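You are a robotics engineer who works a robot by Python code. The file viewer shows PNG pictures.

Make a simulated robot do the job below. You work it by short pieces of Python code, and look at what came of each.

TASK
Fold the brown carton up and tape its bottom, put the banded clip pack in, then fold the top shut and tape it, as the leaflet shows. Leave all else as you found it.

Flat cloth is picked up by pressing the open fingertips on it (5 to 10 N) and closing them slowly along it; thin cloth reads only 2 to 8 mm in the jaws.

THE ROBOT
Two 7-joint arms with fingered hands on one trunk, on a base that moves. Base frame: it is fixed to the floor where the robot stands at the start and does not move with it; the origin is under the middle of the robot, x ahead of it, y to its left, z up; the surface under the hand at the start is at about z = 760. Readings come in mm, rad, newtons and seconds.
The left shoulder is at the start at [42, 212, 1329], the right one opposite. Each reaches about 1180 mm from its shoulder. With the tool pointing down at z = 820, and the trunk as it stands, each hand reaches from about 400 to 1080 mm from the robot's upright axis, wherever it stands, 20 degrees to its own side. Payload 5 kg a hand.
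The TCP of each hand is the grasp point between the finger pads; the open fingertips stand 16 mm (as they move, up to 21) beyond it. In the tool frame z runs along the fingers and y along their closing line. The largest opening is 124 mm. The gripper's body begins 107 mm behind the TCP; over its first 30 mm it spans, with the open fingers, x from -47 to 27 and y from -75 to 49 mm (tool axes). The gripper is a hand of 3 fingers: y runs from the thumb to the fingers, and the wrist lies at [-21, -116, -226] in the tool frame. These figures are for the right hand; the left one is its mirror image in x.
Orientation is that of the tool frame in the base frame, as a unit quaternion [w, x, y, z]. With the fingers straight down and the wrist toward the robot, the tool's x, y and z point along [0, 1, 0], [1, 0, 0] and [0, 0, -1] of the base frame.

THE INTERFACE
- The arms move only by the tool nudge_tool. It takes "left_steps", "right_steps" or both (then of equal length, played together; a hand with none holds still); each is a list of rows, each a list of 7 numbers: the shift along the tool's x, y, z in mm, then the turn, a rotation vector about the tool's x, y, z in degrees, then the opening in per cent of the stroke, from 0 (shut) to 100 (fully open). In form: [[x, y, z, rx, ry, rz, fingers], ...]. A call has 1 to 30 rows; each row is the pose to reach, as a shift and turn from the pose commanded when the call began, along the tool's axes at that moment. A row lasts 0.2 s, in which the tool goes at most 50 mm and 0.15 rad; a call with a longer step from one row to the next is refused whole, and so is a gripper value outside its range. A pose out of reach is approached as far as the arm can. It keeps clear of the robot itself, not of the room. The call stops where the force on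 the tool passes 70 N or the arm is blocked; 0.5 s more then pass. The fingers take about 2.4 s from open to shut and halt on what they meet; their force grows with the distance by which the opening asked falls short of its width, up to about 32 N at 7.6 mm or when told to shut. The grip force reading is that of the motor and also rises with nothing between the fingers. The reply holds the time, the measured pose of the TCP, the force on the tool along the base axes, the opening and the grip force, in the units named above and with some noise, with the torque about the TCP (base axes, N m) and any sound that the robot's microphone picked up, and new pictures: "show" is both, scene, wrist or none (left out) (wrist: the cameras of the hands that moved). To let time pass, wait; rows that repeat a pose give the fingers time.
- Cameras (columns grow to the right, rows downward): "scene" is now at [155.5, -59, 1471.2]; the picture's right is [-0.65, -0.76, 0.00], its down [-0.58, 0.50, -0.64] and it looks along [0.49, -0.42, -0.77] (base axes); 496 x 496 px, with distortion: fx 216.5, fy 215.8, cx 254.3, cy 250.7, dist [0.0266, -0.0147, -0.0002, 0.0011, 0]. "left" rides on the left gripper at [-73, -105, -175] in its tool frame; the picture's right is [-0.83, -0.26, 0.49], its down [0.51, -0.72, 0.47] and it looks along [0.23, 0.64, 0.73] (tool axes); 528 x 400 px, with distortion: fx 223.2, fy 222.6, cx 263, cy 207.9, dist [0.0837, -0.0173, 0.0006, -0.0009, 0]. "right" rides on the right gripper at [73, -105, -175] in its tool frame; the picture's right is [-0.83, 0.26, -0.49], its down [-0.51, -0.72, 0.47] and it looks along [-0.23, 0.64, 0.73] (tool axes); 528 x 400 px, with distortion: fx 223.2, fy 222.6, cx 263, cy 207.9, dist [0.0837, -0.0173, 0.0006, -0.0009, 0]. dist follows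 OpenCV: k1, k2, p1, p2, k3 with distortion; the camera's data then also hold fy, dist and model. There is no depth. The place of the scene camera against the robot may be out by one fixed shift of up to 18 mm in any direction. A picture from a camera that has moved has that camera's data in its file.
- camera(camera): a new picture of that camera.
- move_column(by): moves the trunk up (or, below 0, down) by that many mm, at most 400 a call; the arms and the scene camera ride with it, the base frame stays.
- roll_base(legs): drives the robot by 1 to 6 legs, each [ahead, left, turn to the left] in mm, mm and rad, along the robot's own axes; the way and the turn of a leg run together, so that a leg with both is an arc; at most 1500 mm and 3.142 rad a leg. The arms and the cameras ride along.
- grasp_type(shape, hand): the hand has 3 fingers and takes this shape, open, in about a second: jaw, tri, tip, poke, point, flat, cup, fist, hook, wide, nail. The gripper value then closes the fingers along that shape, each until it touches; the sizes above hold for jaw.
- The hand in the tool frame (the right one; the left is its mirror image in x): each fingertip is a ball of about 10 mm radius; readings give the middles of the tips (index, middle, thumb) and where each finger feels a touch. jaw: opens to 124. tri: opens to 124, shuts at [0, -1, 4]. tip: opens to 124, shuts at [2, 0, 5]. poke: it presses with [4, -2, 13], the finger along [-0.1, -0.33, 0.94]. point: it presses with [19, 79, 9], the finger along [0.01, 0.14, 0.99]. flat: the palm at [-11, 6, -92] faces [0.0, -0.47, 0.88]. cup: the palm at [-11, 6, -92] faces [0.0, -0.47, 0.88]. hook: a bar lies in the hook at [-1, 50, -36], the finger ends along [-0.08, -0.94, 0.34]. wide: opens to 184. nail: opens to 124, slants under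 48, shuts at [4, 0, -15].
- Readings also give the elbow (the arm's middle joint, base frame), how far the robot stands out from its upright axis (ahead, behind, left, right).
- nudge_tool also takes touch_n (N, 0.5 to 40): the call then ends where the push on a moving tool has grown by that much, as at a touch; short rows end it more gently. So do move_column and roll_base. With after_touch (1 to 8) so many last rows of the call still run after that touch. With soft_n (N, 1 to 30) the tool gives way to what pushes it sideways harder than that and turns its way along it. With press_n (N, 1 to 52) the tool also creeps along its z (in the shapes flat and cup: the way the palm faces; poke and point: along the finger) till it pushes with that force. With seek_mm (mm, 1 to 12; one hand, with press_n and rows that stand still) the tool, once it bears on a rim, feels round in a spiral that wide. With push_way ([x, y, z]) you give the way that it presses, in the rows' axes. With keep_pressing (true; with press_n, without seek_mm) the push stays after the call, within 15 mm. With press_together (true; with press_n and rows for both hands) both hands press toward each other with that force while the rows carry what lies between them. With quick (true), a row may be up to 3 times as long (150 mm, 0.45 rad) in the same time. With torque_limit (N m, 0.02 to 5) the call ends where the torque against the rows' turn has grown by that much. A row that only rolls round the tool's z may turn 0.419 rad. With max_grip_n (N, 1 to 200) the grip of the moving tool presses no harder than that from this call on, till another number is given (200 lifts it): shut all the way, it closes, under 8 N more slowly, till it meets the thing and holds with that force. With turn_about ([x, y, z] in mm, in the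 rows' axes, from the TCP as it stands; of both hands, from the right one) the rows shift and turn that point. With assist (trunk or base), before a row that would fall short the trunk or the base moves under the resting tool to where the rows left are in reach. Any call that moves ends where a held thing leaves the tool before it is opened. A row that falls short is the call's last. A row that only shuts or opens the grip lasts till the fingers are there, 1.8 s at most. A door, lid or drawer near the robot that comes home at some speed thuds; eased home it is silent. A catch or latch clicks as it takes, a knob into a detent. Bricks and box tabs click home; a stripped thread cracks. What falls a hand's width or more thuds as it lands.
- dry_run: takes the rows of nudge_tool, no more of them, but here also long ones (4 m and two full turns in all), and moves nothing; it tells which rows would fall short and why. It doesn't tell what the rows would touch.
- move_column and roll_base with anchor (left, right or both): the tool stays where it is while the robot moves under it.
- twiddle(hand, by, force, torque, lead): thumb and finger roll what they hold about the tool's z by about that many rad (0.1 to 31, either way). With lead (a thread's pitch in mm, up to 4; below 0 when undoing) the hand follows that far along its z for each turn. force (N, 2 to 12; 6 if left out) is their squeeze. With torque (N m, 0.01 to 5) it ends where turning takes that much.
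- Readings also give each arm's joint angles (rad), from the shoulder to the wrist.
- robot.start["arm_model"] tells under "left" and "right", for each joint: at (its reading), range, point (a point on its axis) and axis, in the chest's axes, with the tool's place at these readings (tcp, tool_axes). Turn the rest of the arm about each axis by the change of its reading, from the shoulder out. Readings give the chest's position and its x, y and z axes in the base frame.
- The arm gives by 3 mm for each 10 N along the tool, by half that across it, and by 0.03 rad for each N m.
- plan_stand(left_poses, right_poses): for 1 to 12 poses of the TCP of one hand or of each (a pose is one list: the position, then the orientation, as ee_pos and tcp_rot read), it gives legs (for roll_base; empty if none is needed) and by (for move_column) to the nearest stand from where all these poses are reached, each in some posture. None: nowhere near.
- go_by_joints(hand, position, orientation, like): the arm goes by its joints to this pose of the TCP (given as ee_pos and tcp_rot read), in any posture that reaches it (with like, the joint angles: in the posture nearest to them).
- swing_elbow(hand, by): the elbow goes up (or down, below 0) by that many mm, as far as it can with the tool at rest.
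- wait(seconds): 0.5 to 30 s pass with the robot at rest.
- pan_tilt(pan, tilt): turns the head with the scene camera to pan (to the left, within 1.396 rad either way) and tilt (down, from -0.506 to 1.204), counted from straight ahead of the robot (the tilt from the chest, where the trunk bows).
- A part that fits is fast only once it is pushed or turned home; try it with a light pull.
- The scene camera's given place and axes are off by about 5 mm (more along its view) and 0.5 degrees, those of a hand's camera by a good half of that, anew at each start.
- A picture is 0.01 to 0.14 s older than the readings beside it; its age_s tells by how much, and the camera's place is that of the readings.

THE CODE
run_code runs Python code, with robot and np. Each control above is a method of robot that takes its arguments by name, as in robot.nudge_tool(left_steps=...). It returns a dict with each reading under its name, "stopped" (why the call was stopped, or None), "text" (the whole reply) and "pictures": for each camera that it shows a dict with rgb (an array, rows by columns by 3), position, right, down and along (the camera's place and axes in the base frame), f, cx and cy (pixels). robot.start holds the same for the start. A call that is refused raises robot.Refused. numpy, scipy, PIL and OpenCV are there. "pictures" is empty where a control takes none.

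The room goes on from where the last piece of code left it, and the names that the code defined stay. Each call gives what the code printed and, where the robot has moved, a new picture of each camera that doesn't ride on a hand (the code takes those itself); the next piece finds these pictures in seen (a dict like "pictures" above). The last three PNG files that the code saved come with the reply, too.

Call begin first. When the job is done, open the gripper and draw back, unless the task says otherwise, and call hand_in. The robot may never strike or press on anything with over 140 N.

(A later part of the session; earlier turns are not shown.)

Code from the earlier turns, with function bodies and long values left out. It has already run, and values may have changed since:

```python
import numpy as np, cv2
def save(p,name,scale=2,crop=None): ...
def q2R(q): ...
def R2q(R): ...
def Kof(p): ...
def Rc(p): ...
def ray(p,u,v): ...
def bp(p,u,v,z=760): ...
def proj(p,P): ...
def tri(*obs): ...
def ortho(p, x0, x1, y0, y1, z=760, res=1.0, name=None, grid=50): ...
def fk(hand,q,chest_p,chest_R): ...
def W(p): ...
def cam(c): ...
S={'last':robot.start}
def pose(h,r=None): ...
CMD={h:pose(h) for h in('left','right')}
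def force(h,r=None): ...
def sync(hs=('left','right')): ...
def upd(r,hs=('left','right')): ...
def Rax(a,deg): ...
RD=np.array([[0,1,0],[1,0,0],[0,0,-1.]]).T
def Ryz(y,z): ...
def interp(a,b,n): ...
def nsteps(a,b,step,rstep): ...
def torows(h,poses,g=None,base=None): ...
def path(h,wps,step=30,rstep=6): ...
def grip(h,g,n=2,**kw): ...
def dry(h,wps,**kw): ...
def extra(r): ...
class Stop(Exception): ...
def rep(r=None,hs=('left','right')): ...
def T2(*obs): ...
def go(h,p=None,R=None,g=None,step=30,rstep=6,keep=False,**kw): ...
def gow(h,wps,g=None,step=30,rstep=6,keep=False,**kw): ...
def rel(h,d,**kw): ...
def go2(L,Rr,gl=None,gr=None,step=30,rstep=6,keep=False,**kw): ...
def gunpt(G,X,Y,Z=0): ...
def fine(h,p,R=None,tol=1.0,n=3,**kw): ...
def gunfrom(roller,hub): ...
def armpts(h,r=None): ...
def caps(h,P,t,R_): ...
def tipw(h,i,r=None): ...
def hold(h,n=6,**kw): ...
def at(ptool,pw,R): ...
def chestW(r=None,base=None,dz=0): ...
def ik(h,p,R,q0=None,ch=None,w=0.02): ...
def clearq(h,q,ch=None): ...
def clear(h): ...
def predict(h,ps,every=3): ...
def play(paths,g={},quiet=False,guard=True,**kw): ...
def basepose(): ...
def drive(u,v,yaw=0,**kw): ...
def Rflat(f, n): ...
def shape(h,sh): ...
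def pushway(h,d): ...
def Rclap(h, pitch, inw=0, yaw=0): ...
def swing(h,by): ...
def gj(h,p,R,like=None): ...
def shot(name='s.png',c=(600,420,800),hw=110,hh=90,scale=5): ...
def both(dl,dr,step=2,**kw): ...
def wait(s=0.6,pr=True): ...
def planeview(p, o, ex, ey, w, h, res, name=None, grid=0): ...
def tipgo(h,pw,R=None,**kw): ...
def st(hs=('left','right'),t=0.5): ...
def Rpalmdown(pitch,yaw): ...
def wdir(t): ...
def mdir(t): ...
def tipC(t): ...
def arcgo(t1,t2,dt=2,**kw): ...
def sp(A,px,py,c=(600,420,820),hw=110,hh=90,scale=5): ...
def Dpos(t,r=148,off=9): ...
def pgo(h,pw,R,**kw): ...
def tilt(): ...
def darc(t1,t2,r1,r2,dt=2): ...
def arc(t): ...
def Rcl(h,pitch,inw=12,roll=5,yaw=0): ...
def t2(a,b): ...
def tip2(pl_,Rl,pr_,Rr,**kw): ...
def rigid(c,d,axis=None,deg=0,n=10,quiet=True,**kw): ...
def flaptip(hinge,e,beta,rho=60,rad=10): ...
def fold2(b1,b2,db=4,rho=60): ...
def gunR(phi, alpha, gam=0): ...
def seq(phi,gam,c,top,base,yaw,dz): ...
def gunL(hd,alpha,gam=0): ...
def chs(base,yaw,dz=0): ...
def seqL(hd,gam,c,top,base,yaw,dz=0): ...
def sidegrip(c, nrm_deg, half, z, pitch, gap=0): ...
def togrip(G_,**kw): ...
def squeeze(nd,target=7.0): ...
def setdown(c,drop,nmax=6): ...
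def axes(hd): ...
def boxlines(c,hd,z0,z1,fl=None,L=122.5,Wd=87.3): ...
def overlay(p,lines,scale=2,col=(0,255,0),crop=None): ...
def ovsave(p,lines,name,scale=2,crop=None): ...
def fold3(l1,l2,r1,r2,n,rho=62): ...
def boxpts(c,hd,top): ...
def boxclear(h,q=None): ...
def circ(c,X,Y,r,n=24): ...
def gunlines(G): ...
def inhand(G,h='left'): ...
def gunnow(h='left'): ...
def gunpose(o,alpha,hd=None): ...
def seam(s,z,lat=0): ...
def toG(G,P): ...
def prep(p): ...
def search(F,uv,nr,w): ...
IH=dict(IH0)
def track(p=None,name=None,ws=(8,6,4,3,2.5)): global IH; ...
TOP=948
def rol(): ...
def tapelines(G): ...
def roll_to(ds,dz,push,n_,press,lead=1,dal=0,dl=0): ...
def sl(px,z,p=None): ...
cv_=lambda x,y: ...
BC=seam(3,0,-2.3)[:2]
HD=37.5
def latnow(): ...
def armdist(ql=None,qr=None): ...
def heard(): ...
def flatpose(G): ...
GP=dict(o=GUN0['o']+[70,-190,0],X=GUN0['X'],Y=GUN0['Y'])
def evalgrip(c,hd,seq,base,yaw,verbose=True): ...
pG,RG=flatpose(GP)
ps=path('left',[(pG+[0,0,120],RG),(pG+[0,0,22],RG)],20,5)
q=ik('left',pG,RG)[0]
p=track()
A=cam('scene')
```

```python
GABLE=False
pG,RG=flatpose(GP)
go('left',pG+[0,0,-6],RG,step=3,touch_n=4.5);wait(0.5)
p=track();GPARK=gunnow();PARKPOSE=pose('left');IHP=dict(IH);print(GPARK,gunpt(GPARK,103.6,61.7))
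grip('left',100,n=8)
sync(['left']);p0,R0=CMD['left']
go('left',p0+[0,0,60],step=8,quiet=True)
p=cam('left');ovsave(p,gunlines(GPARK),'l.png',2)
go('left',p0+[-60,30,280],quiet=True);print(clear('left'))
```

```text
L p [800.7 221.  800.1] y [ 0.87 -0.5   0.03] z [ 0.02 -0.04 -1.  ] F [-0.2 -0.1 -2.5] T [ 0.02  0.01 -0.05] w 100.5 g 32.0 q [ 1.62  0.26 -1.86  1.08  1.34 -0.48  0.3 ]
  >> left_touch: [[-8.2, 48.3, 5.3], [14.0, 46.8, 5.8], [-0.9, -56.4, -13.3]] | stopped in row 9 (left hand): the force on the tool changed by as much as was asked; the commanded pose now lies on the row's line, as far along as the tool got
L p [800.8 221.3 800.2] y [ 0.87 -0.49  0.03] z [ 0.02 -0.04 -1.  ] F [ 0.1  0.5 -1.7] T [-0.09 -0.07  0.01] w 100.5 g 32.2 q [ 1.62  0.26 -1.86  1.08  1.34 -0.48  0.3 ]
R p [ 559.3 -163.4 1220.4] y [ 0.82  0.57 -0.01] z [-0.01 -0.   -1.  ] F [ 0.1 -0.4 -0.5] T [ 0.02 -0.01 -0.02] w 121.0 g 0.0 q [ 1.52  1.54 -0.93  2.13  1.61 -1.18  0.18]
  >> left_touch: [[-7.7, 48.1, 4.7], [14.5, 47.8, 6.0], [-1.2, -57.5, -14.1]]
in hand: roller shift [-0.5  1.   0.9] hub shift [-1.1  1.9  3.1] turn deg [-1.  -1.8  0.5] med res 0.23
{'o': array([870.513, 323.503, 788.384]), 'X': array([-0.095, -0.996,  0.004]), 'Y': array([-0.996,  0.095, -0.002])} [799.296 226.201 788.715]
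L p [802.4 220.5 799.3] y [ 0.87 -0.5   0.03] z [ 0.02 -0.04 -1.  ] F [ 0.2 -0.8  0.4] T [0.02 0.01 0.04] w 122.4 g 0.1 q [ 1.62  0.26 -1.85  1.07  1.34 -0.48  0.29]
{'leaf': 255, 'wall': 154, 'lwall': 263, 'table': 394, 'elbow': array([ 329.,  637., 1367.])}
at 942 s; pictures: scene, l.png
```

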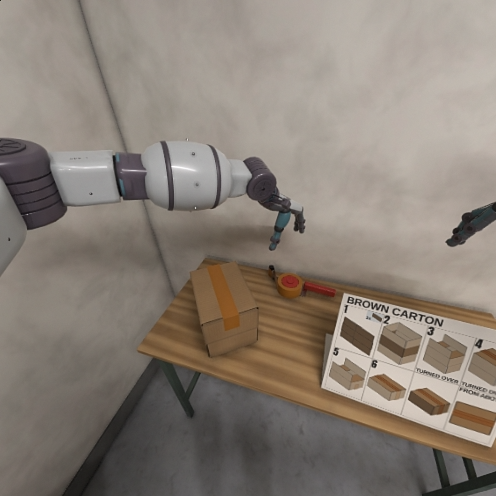

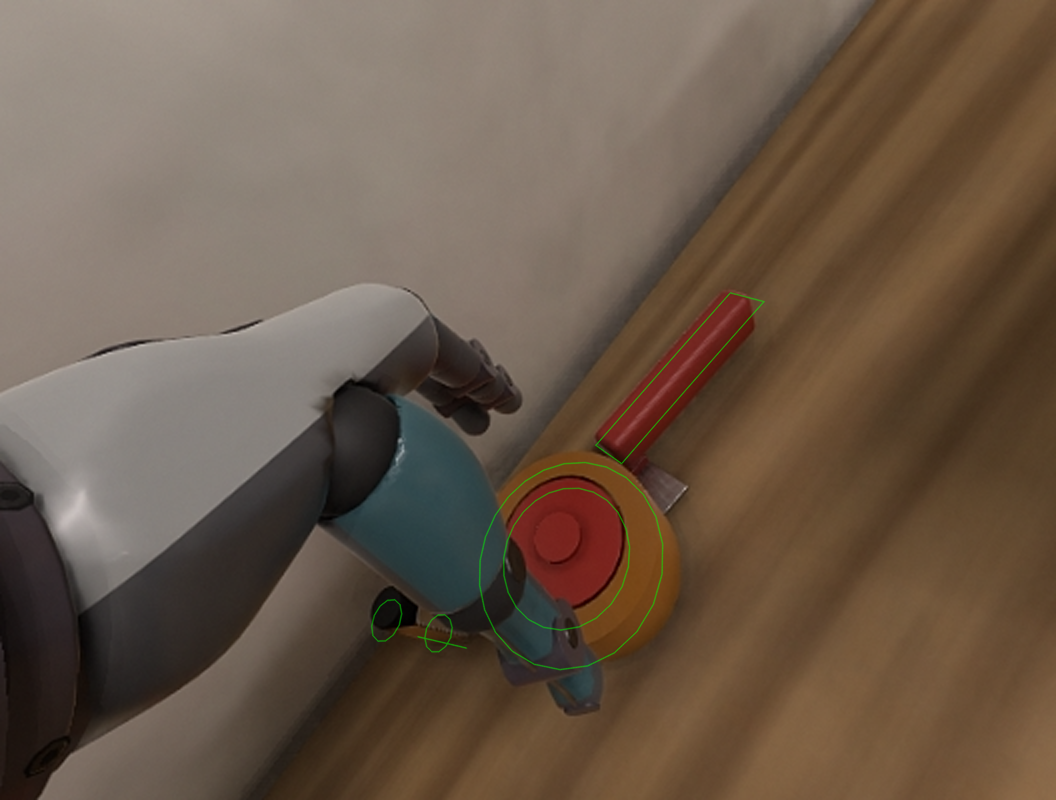

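```python
go('left',[560,420,1130],Rax('z',-10)@RD,quiet=True)
swing('left',-170)
drive(-130,210,17)
print(clear('left'),clear('right'))
shape('left','flat');shape('right','flat');sync()
A=cam('scene');ovsave(A,boxlines(BC,HD,844,TOP,(90,90))+gunlines(GPARK),'s.png',4,crop=(160,170,400,380))
Gh=sidegrip(BC,HD+90,87.5,1060,45,gap=30)
for h in('left','right'):
    ps=path(h,[Gh[h]]);print(h,len(ps),predict(h,ps))
```

```text
left swing None [] {'leaf': 395, 'wall': 336, 'lwall': 128, 'table': 445, 'elbow': array([ 161.,  772., 1222.])} [ 1.46  0.94 -1.    2.1   1.05 -1.39  0.7 ]
base [-121.  207.] 16.6 None ['stops so far: 6, the hardest at 83 N']
{'leaf': 533, 'wall': 438, 'lwall': 39, 'table': 444, 'elbow': array([  24.,  861., 1222.])} {'leaf': 273, 'wall': 362, 'lwall': 880, 'table': 535, 'elbow': array([ 158., -424., 1335.])}
left 19 ({'leaf': 467, 'lwall': 42, 'wall': 440, 'table': 364}, np.float64(0.010147496691976548), array([ 0.877,  0.732, -0.642,  2.38 ,  0.57 , -1.356,  2.65 ]))
right 16 ({'leaf': 154, 'lwall': 705, 'wall': 295, 'table': 364}, np.float64(0.0074287090079401905), array([ 1.339,  0.999, -1.06 ,  1.911,  1.73 , -0.848,  1.537]))
at 952 s; pictures: scene, s.png
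```

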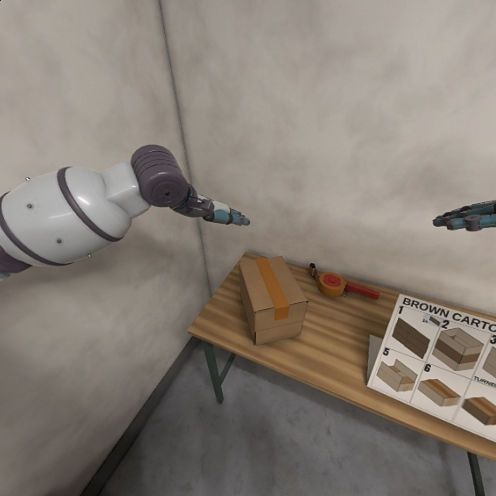

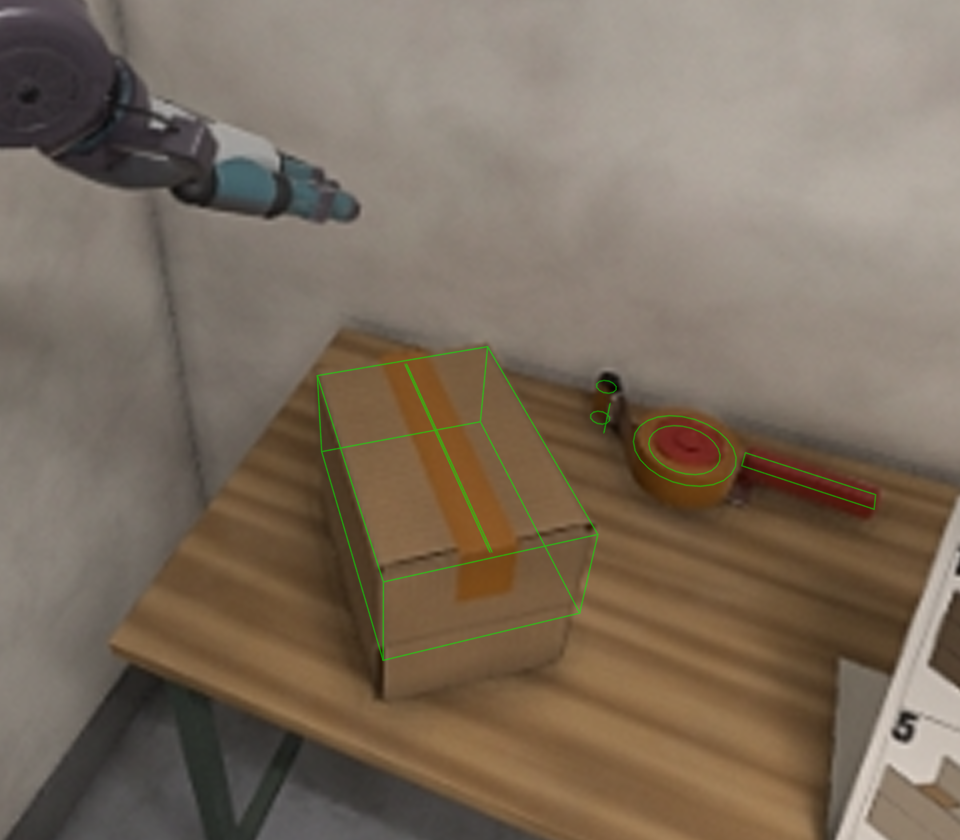

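```python
swing('left',-170)
Gh=sidegrip(BC+[3,3],HD+90,87.5,1040,50,gap=30)
sync()
for h in('left','right'):
    ps=path(h,[Gh[h]]);print(h,len(ps),predict(h,ps))
togrip(Gh,step=20,rstep=4)
print(clear('left'),clear('right'))
A=cam('scene');save(A,'s.png',2)
for h in('left','right'):
    B=cam(h);ovsave(B,boxlines(BC,HD,844,TOP,(90,90)),h[0]+'.png',1.6)
```

```text
left swing None [] {'leaf': 530, 'wall': 435, 'lwall': 148, 'table': 444, 'elbow': array([  71.,  752., 1053.])} [ 1.05  0.59 -0.41  2.1   0.8  -1.78  0.41]
left 19 ({'leaf': 457, 'lwall': 174, 'wall': 442, 'table': 333}, np.float64(0.006600838216186065), array([ 0.467, -0.08 , -0.081,  2.381,  0.245, -1.597,  1.73 ]))
right 15 ({'leaf': 127, 'lwall': 707, 'wall': 298, 'table': 333}, np.float64(0.009987292891152971), array([ 1.279,  1.015, -1.075,  1.921,  1.713, -0.726,  1.448]))
L p [ 463.3  429.5 1104.6] y [ 0.44  0.68 -0.58] z [ 0.71 -0.66 -0.24] F [-0.3 -0.2 -0.2] T [-0.03  0.01  0.01] w 0.1 g 0.0 q [ 0.51  0.22 -0.24  2.38  0.34 -1.5   2.04]
R p [ 545.1  325.4 1107.1] y [ 0.77  0.25 -0.58] z [-0.46  0.86 -0.24] F [-0.3  0.5  0.1] T [ 0.01 -0.01  0.02] w 0.0 g 0.1 q [ 1.28  1.01 -1.08  1.92  1.72 -0.73  1.44]
{'leaf': 456, 'wall': 515, 'lwall': 348, 'table': 332, 'elbow': array([-45., 552., 876.])} {'leaf': 127, 'wall': 298, 'lwall': 708, 'table': 334, 'elbow': array([ 322., -286., 1186.])}
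at 960 s; pictures: scene, s.png, l.png, r.png
```

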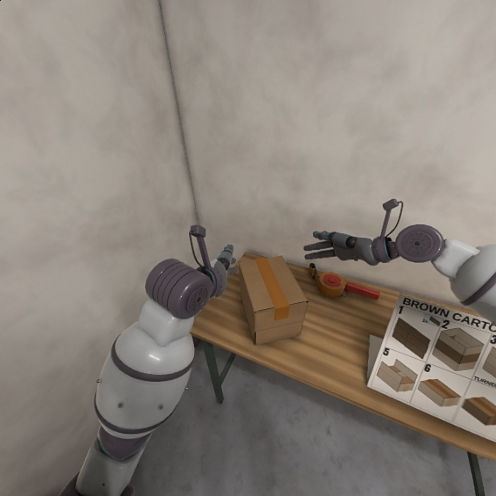

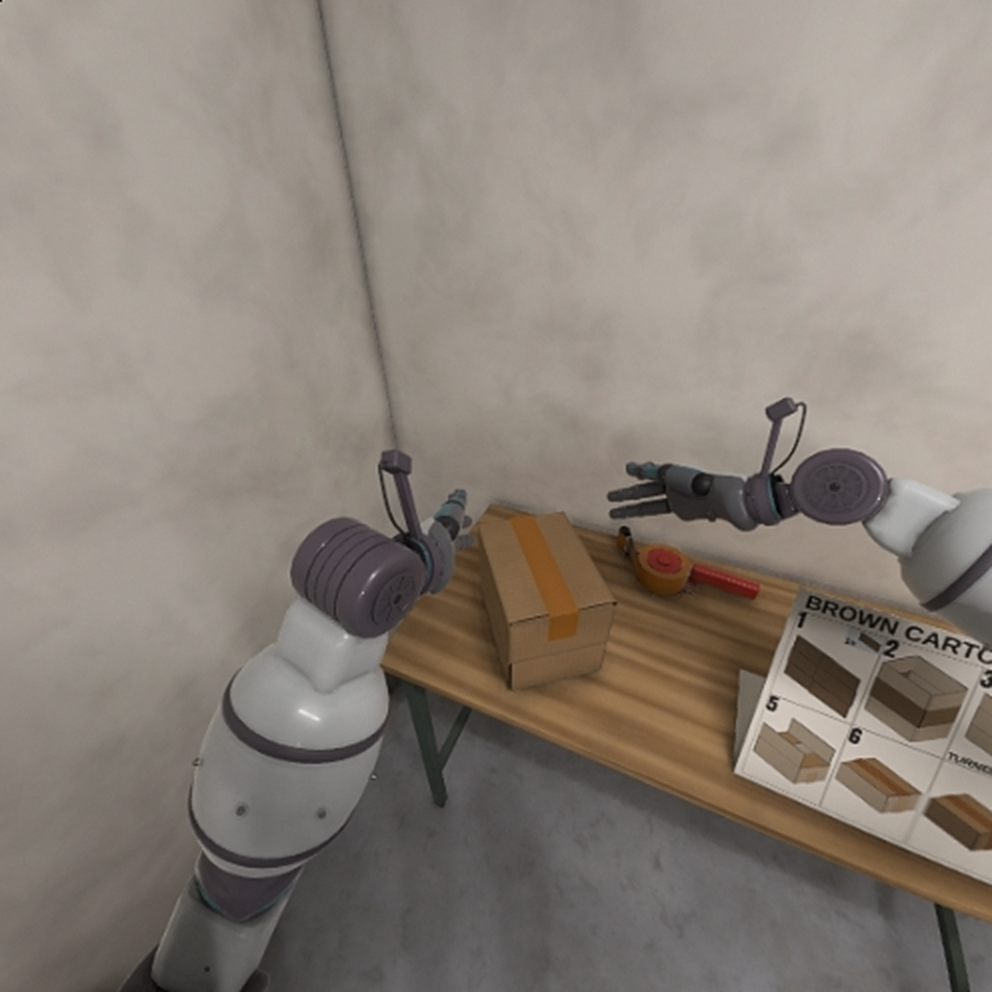

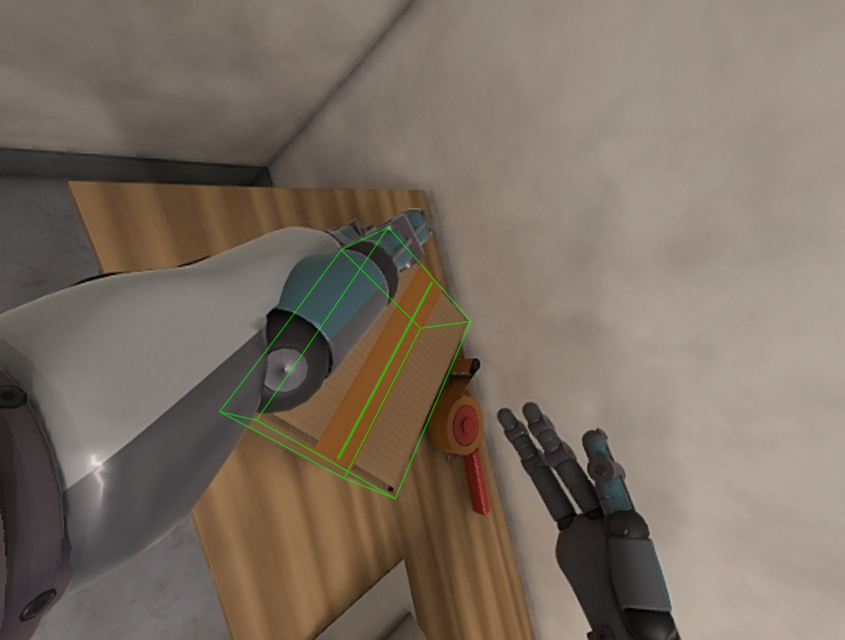

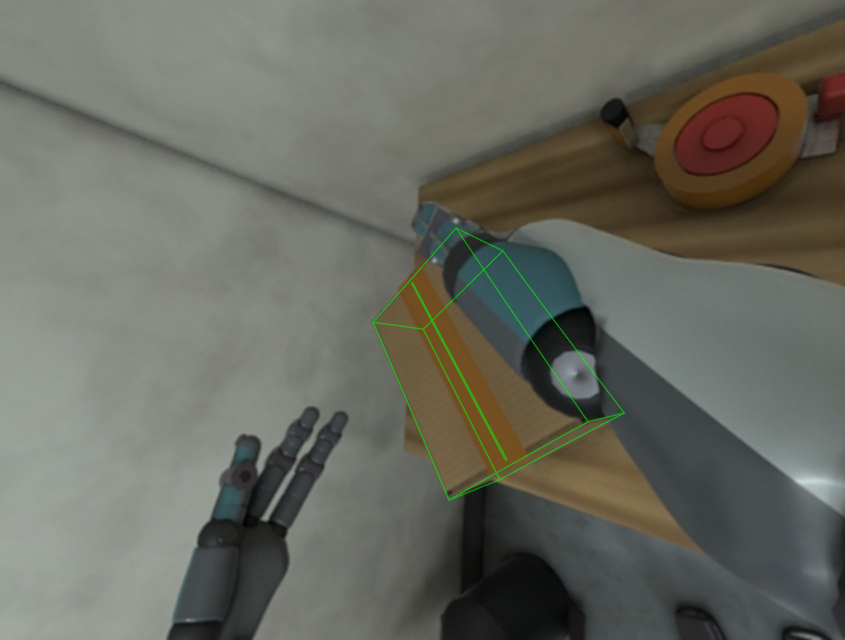

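```python
BC=BC+[3,3]
G1=sidegrip(BC,HD+90,87.5,896,48,gap=14)
sync()
for h in('left','right'):
    ps=path(h,[G1[h]]);print(h,len(ps),predict(h,ps))
w=predict('right',path('right',[G1['right']]))[0]
if w['leaf']<55: swing('right',70); sync(); print(predict('right',path('right',[G1['right']])))
togrip(sidegrip(BC,HD+90,87.5,960,48,gap=22),step=15,rstep=4,quiet=True);print(clear('left'),clear('right'))
togrip(G1,step=12,rstep=4);print(clear('left'),clear('right'))
A=shot('s.png',c=(570,430,900))
```

```text
left 5 ({'leaf': 407, 'lwall': 364, 'wall': 503, 'table': 194}, np.float64(0.006519715277318764), array([ 0.323,  0.218, -0.276,  2.213,  0.281, -1.184,  1.976]))
right 5 ({'leaf': 40, 'lwall': 692, 'wall': 305, 'table': 194}, np.float64(0.0030018824995273127), array([ 1.136,  0.938, -1.148,  1.809,  1.672, -0.612,  1.317]))
right swing None [] {'leaf': 131, 'wall': 299, 'lwall': 706, 'table': 334, 'elbow': array([ 337., -292., 1253.])} [ 1.57  1.06 -1.44  1.92  1.87 -0.57  1.38]
({'leaf': 40, 'lwall': 692, 'wall': 305, 'table': 194}, np.float64(0.004668334735896697), array([ 1.4  ,  0.976, -1.503,  1.808,  1.849, -0.445,  1.253]))
{'leaf': 430, 'wall': 506, 'lwall': 364, 'table': 257, 'elbow': array([-94., 536., 865.])} {'leaf': 79, 'wall': 303, 'lwall': 699, 'table': 257, 'elbow': array([ 341., -279., 1226.])}
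L p [475.9 419.4 967.1] y [ 0.42  0.67 -0.61] z [ 0.71 -0.66 -0.24] F [ 0.3 -0.   0.6] T [-0.02  0.02  0.02] w 0.1 g 0.1 q [ 0.33  0.22 -0.28  2.21  0.28 -1.19  1.98]
R p [537.2 340.2 964.2] y [ 0.75  0.23 -0.62] z [-0.46  0.85 -0.24] F [ 0.6  0.3 -0.5] T [-0.01 -0.02  0.05] w 0.0 g 0.0 q [ 1.4   0.98 -1.5   1.8   1.86 -0.45  1.24]
   clearance right {'leaf': 36, 'wall': 306, 'lwall': 694, 'table': 191, 'elbow': array([ 342., -266., 1194.])}
{'leaf': 408, 'wall': 501, 'lwall': 373, 'table': 195, 'elbow': array([-127.,  527.,  860.])} {'leaf': 36, 'wall': 306, 'lwall': 694, 'table': 191, 'elbow': array([ 342., -266., 1194.])}
at 965 s; pictures: scene, s.png
```

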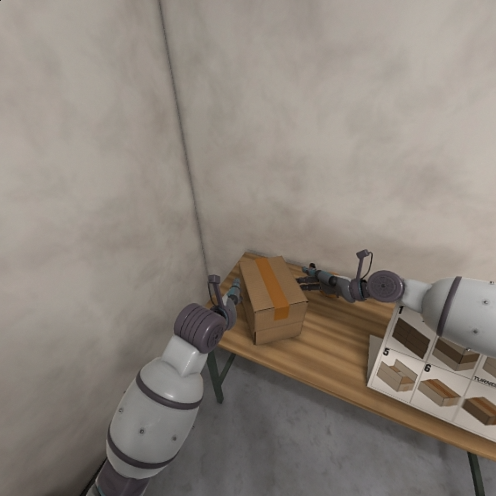

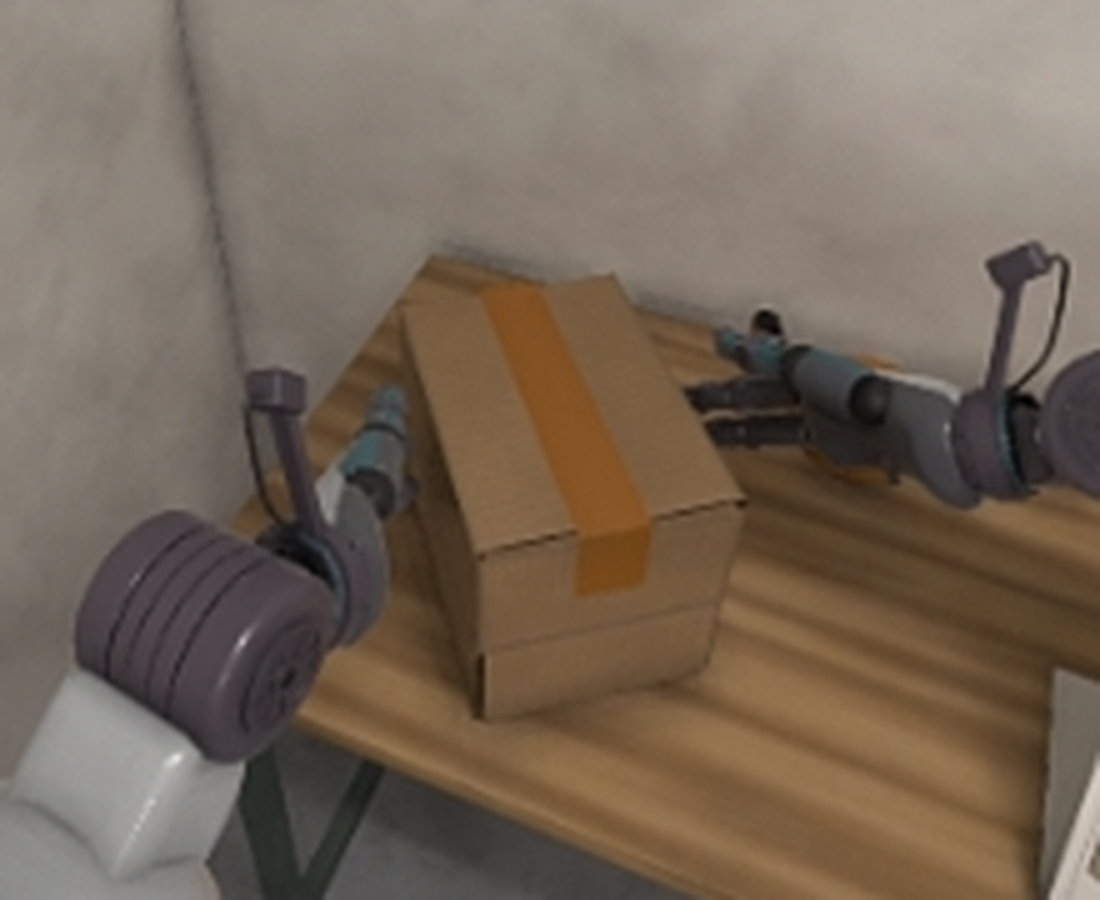

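```python
togrip(sidegrip(BC,HD+90,87.5,896,48,gap=0),step=4,quiet=True)
n=squeeze(HD+90,7)
c=np.r_[BC,896.]
rigid(c,[0,0,18],n=5);c=c+[0,0,18];st()
tgt=np.array([562,492,c[2]])
rigid(c,tgt-c,'z',22-HD,n=14);c=tgt;st()
c=setdown(c,16)
BC=c[:2].copy();HD=22
A=cam('scene');ovsave(A,boxlines(BC,HD,844,TOP,(90,90)),'s.png',5,crop=(160,190,360,370))
print(clear('left'),clear('right'))
```

```text
clearance right {'leaf': 49, 'wall': 315, 'lwall': 683, 'table': 192, 'elbow': array([ 346., -261., 1196.])}
   clearance right {'leaf': 53, 'wall': 317, 'lwall': 680, 'table': 194, 'elbow': array([ 347., -260., 1198.])}
   clearance right {'leaf': 53, 'wall': 317, 'lwall': 681, 'table': 194, 'elbow': array([ 347., -261., 1200.])}
  left tip [513.3 505.4 878.8] F [-3.2  4.1 -0.1] [[-16.5, 117.2, -22.6], [13.7, 129.6, -16.8], None]
  right tip [631.9 352.2 880.1] F [ 2.9 -4.8  0.9] [[16.6, 116.9, -23.4], [-15.5, 129.0, -17.6], None]
  left tip [512.9 508.  898.7] F [-2.5  4.1  0.3] [[-17.3, 117.8, -25.1], [13.8, 129.1, -18.8], None]
  right tip [630.5 352.4 896.4] F [ 3.2 -4.6 -1.4] [[17.2, 115.7, -22.8], [-14.8, 128.7, -15.8], None]
  left tip [520.8 578.  896.5] F [-2.6  5.1  0.1] [[-17.1, 115.9, -23.1], [14.9, 129.0, -15.5], None]
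  right tip [591.2 398.8 896. ] F [ 2.2 -5.6 -0.7] [[16.4, 115.9, -23.0], [-14.5, 128.1, -17.0], None]
  z 898.0 fz -1.6
  z 896.0 fz 3.4
{'leaf': 491, 'wall': 493, 'lwall': 253, 'table': 196, 'elbow': array([-135.,  647.,  905.])} {'leaf': 126, 'wall': 384, 'lwall': 610, 'table': 197, 'elbow': array([ 342., -223., 1135.])}
at 980 s; pictures: scene, s.png
```

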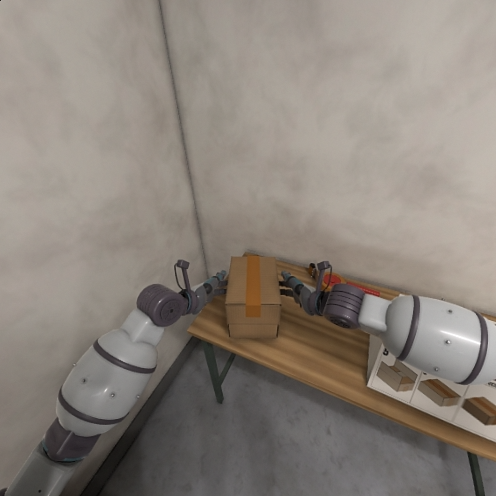

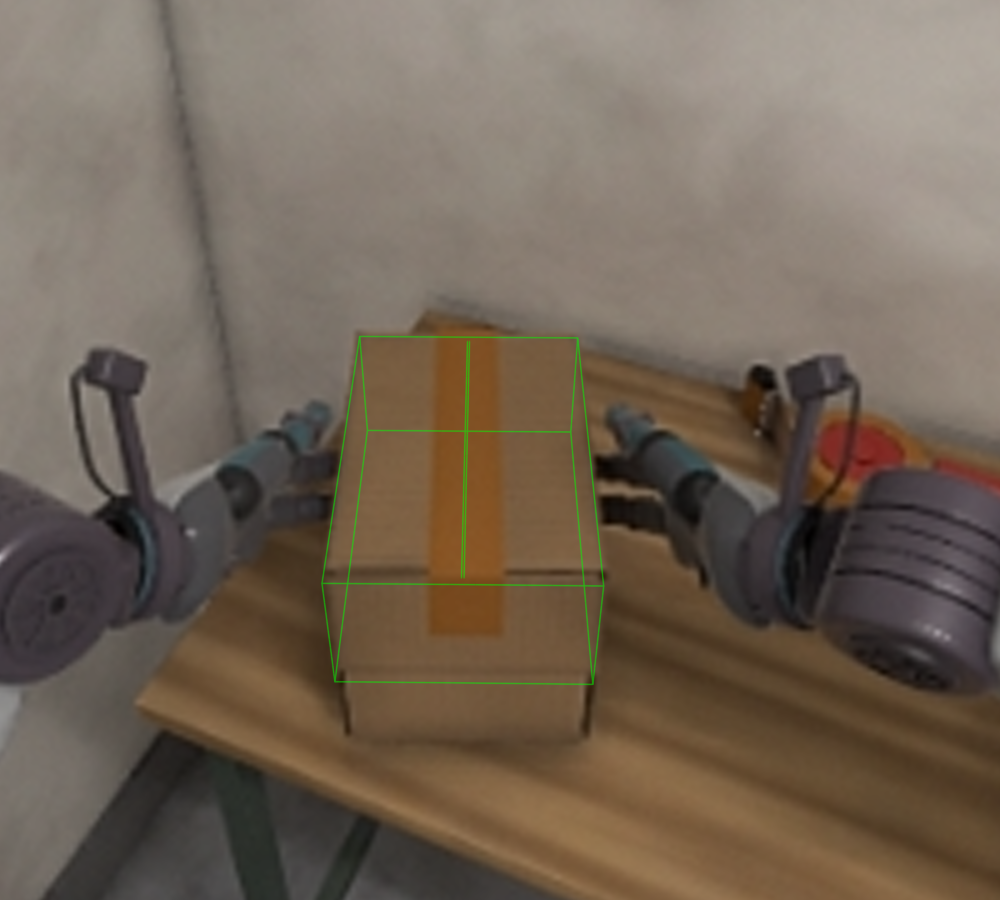

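```python
def release(c,hd,z,pitch,gap=14):
    for k in range(3):
        try: togrip(sidegrip(c,hd+90,87.5,z,pitch,gap=gap),step=3,quiet=True);return
        except Stop as e:
            if 'held thing' not in str(e): raise
release(BC,HD,896,48)
sync()
paths={h:[sidegrip(BC,HD+90,87.5,896-(a-48)/46*4,a,gap=14)[h] for a in np.linspace(48,94,13)[1:]] for h in('left','right')}
for h in paths: print(predict(h,paths[h]))
play(paths);print(clear('left'),clear('right'))
A=cam('scene');save(A,'s.png',2)
```

```text
({'leaf': 482, 'lwall': 190, 'wall': 514, 'table': 66}, np.float64(0.024373287485708384), array([ 0.28 ,  0.695, -0.543,  1.825,  0.77 ,  0.169,  1.255]))
({'leaf': 81, 'lwall': 631, 'wall': 394, 'table': 36}, np.float64(0.02306227543208484), array([ 0.425,  0.549, -0.665,  1.752, -0.199,  0.114,  2.153]))
L p [439.8 499.1 875.9] y [0.78 0.62 0.1 ] z [ 0.62 -0.78 -0.05] F [-0.4 -0.3  0.3] T [0.02 0.01 0.01] w 119.0 g 0.1 q [ 0.3   0.73 -0.6   1.83  0.99  0.2   1.08]
R p [477.  403.1 875.5] y [0.99 0.11 0.11] z [-0.1   0.99 -0.06] F [-0.5  0.1 -0.2] T [0.01 0.01 0.  ] w 0.1 g 0.1 q [ 0.42  0.55 -0.65  1.75 -0.34  0.13  2.29]
{'leaf': 483, 'wall': 532, 'lwall': 176, 'table': 66, 'elbow': array([-205.,  724.,  962.])} {'leaf': 81, 'wall': 409, 'lwall': 639, 'table': 36, 'elbow': array([ 116., -180.,  917.])}
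at 984 s; pictures: scene, s.png
```

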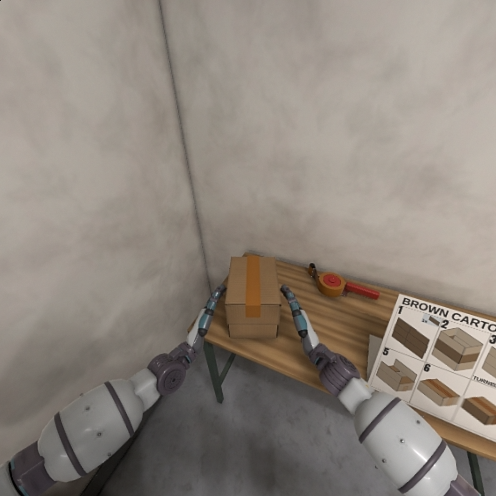

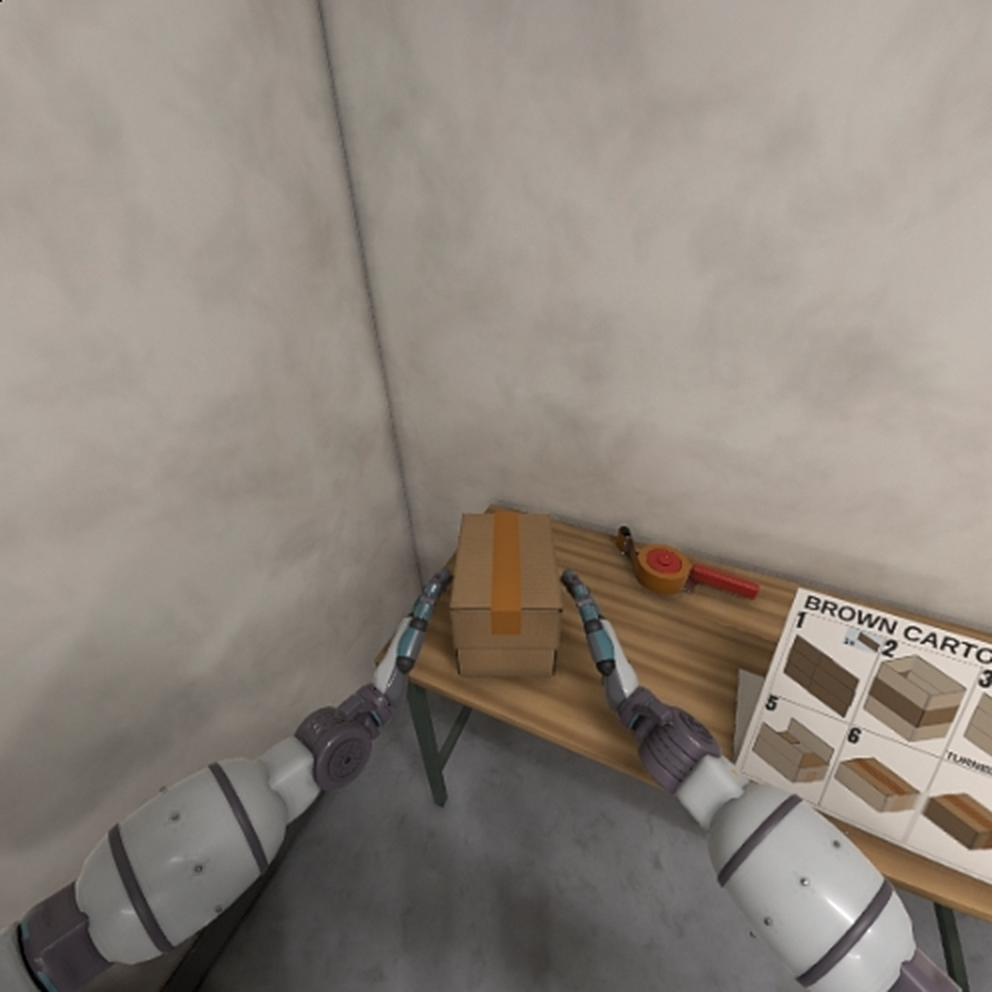

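```python
d,l=axes(HD)
togrip(sidegrip(BC,HD+90,87.5,892,94,gap=0),step=4,quiet=True)
n=squeeze(HD+90,8)
c=np.r_[BC,892.]
rigid(c,[0,0,20],n=5);c=c+[0,0,20];st()
rigid(c,[0,0,48],n=6);c=c+[0,0,48];st()
def rigidpaths(c,dd,axis,deg,n):
    out={}
    for h in('left','right'):
        p,R=CMD[h];out[h]=[(c+np.array(dd)*t+Rax(axis,deg*t)@(p-c),Rax(axis,deg*t)@R) for t in np.arange(1,n+1)/n]
    return out
P_=rigidpaths(c,20*d,l,90,30)
for h in P_: print(h,predict(h,P_[h],1))
r=robot.dry_run(left_steps=torows('left',P_['left'],None),right_steps=torows('right',P_['right'],None));print(r['text'][:900])
```

```text
left tip [532.6 582.6 875.3] F [-2.3  7.1 -0.3] [[-17.3, 115.4, -22.9], [14.3, 127.3, -15.8], None]
  right tip [605.3 404.3 877.4] F [ 2.7 -6.   0. ] [[17.1, 116.5, -24.2], [-13.9, 128.5, -17.3], None]
  left tip [533.2 585.2 896.1] F [-3.6  6.3 -0.6] [[-17.4, 117.0, -22.9], [14.9, 128.1, -17.6], None]
  right tip [606.9 404.9 895.6] F [ 2.6 -7.3  0.1] [[17.0, 116.2, -22.5], [-13.3, 128.0, -17.1], None]
  left tip [531.7 583.1 941.3] F [-3.1  9.7 -1.3] [[-15.5, 115.9, -22.6], [15.2, 128.3, -14.9], None]
  right tip [603.6 403.9 942.2] F [  3.1 -10.   -0.1] [[17.3, 116.2, -22.8], [-13.7, 129.7, -16.9], None]
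left ({'leaf': 476, 'lwall': 212, 'wall': 334, 'table': 143}, np.float64(0.009196329456752786), array([ 0.96 ,  0.341, -0.186,  1.668,  1.123, -1.898,  2.127]))
right ({'leaf': 117, 'lwall': 559, 'wall': 212, 'table': 108}, np.float64(0.005938907815805436), array([ 1.496,  0.601, -1.19 ,  1.544,  1.71 , -1.257,  2.186]))
every row is in reach
left fingertips at the last pose, as now bent (base frame): [[654.0, 482.0, 967.0], [624.0, 478.0, 953.0], [682.0, 495.0, 1027.0]]
right fingertips at the last pose, as now bent (base frame): [[692.0, 305.0, 969.0], [662.0, 299.0, 953.0], [725.0, 301.0, 1027.0]]
at 995 s; pictures: scene
```

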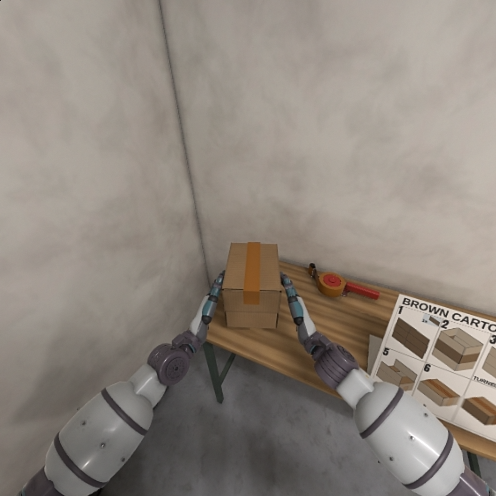

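```python
for k,nn in enumerate((20,12,12)):
    rigid(c,20/3*d,l,30,n=nn);c=c+20/3*d;st()
    f=(force('left')@l-force('right')@l)/2
    if f<5: both(-1.5*l,1.5*l,quiet=True)
print(clear('left'),clear('right'),c)
A=shot('s.png',c=(570,490,920))
```

```text
left tip [530.8 580.9 943.7] F [-3.8  7.2 -1.6] [[-17.2, 114.9, -21.4], [14.4, 128.7, -15.2], None]
  right tip [606.5 404.7 942.7] F [ 3.4 -6.9 -0.4] [[17.5, 116.1, -22.8], [-13.7, 129.0, -17.9], None]
  left tip [529.5 581.3 945.9] F [-2.7  6.4 -0.5] [[-17.6, 116.9, -24.1], [13.6, 128.9, -16.7], None]
  right tip [603.2 402.6 945. ] F [ 2.8 -6.3 -1.2] [[17.3, 116.6, -23.1], [-14.5, 127.5, -16.3], None]
  left tip [532.5 582.3 953.6] F [-3.   8.3 -1.3] [[-17.6, 116.0, -23.7], [15.3, 127.8, -15.1], None]
  right tip [604.1 403.8 951.2] F [ 3.5 -8.8 -0.6] [[17.0, 115.6, -23.2], [-15.6, 128.9, -17.6], None]
{'leaf': 533, 'wall': 336, 'lwall': 188, 'table': 322, 'elbow': array([  85.,  712., 1022.])} {'leaf': 150, 'wall': 212, 'lwall': 560, 'table': 320, 'elbow': array([ 427., -108., 1229.])} [580.544 499.492 960.   ]
at 1007 s; pictures: scene, s.png
```

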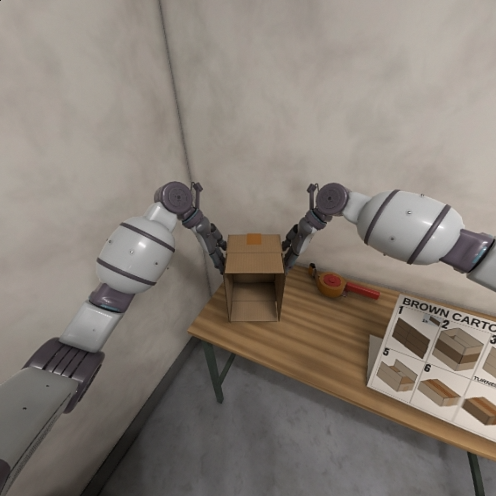

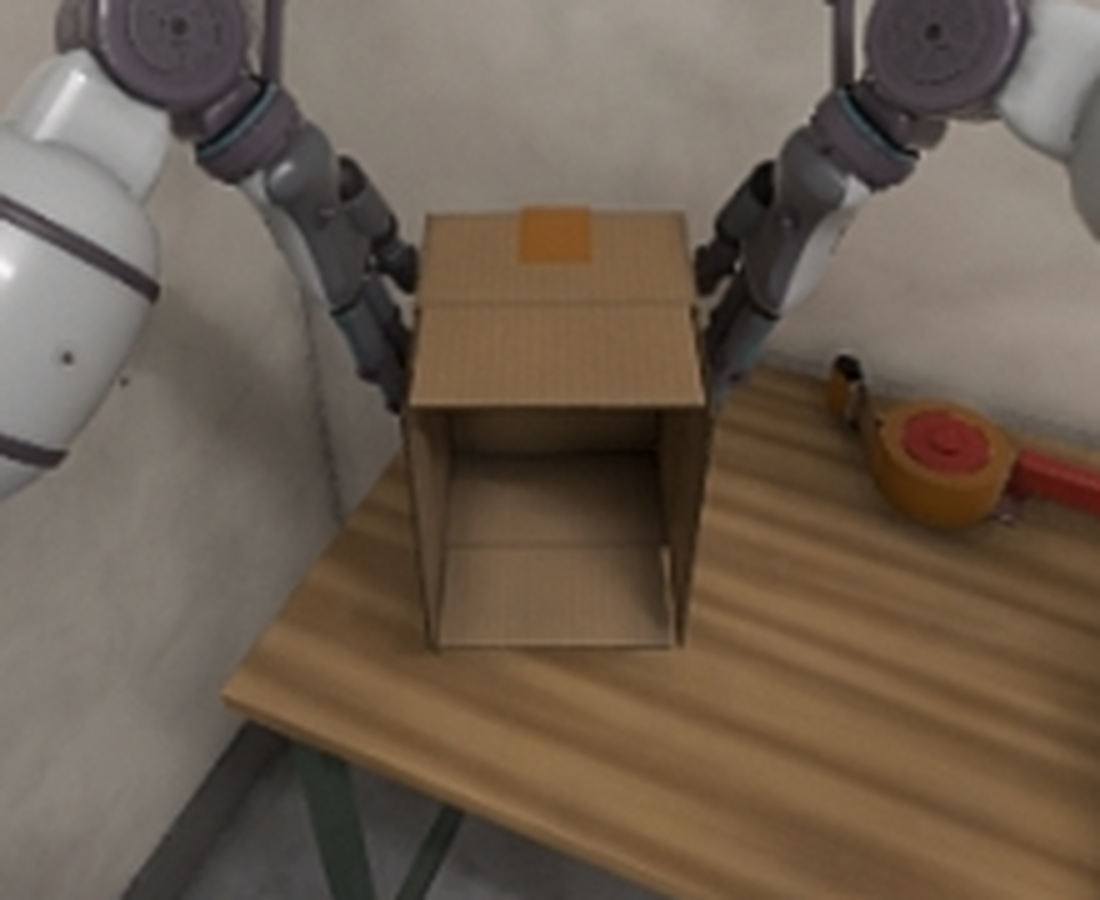

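```python
rigid(c,[0,0,-60],n=8);c=c+[0,0,-60];st()
c=setdown(c,12,nmax=8)
C1=c.copy()
release(c,HD,c[2],4)
sync()
A=shot('s0.png',c=(570,490,900))
paths={h:[sidegrip(c,HD+90,87.5,c[2]+(a-4)/90*(893-c[2]),a,gap=16)[h] for a in np.r_[np.linspace(4,64,12)[1:],np.linspace(64,94,11)[1:]]] for h in('left','right')}
for h in paths: print(predict(h,paths[h]))
play(paths);print(clear('left'),clear('right'))
A=shot('s.png',c=(570,490,900))
```

```text
left tip [529.9 582.6 890.3] F [-3.1  5.8 -0.3] [[-16.8, 116.6, -27.1], [13.9, 130.9, -19.4], [-51.9, 66.3, -48.0]]
  right tip [602.4 405.3 892.3] F [ 1.7 -6.3 -1.2] [[16.8, 115.3, -20.8], [-13.7, 128.3, -16.2], None]
  z 888.0 fz 0.7
  z 886.0 fz 3.5
({'leaf': 488, 'lwall': 183, 'wall': 414, 'table': 65}, np.float64(0.020114657235326395), array([ 0.33 ,  0.703, -0.574,  1.787,  0.778,  0.177,  1.275]))
({'leaf': 66, 'lwall': 596, 'wall': 276, 'table': 38}, np.float64(0.026748238097655273), array([ 0.484,  0.56 , -0.711,  1.71 ,  0.02 ,  0.12 ,  1.971]))
L p [455.2 505.7 876.7] y [0.78 0.62 0.11] z [ 0.62 -0.78 -0.06] F [-0.3  0.5  1.3] T [-0.01  0.02  0.03] w 0.0 g 0.0 q [ 0.35  0.72 -0.6   1.79  0.91  0.19  1.16]
R p [498.5 411.  876.6] y [0.99 0.11 0.1 ] z [-0.1   0.99 -0.06] F [-0.4  0.5  0.4] T [-0.01  0.01 -0.01] w 0.0 g 0.1 q [ 0.48  0.55 -0.7   1.71 -0.15  0.12  2.14]
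{'leaf': 487, 'wall': 512, 'lwall': 176, 'table': 65, 'elbow': array([-188.,  724.,  959.])} {'leaf': 64, 'wall': 388, 'lwall': 632, 'table': 38, 'elbow': array([ 142., -175.,  922.])}
at 1019 s; pictures: scene, s0.png, s.png
```

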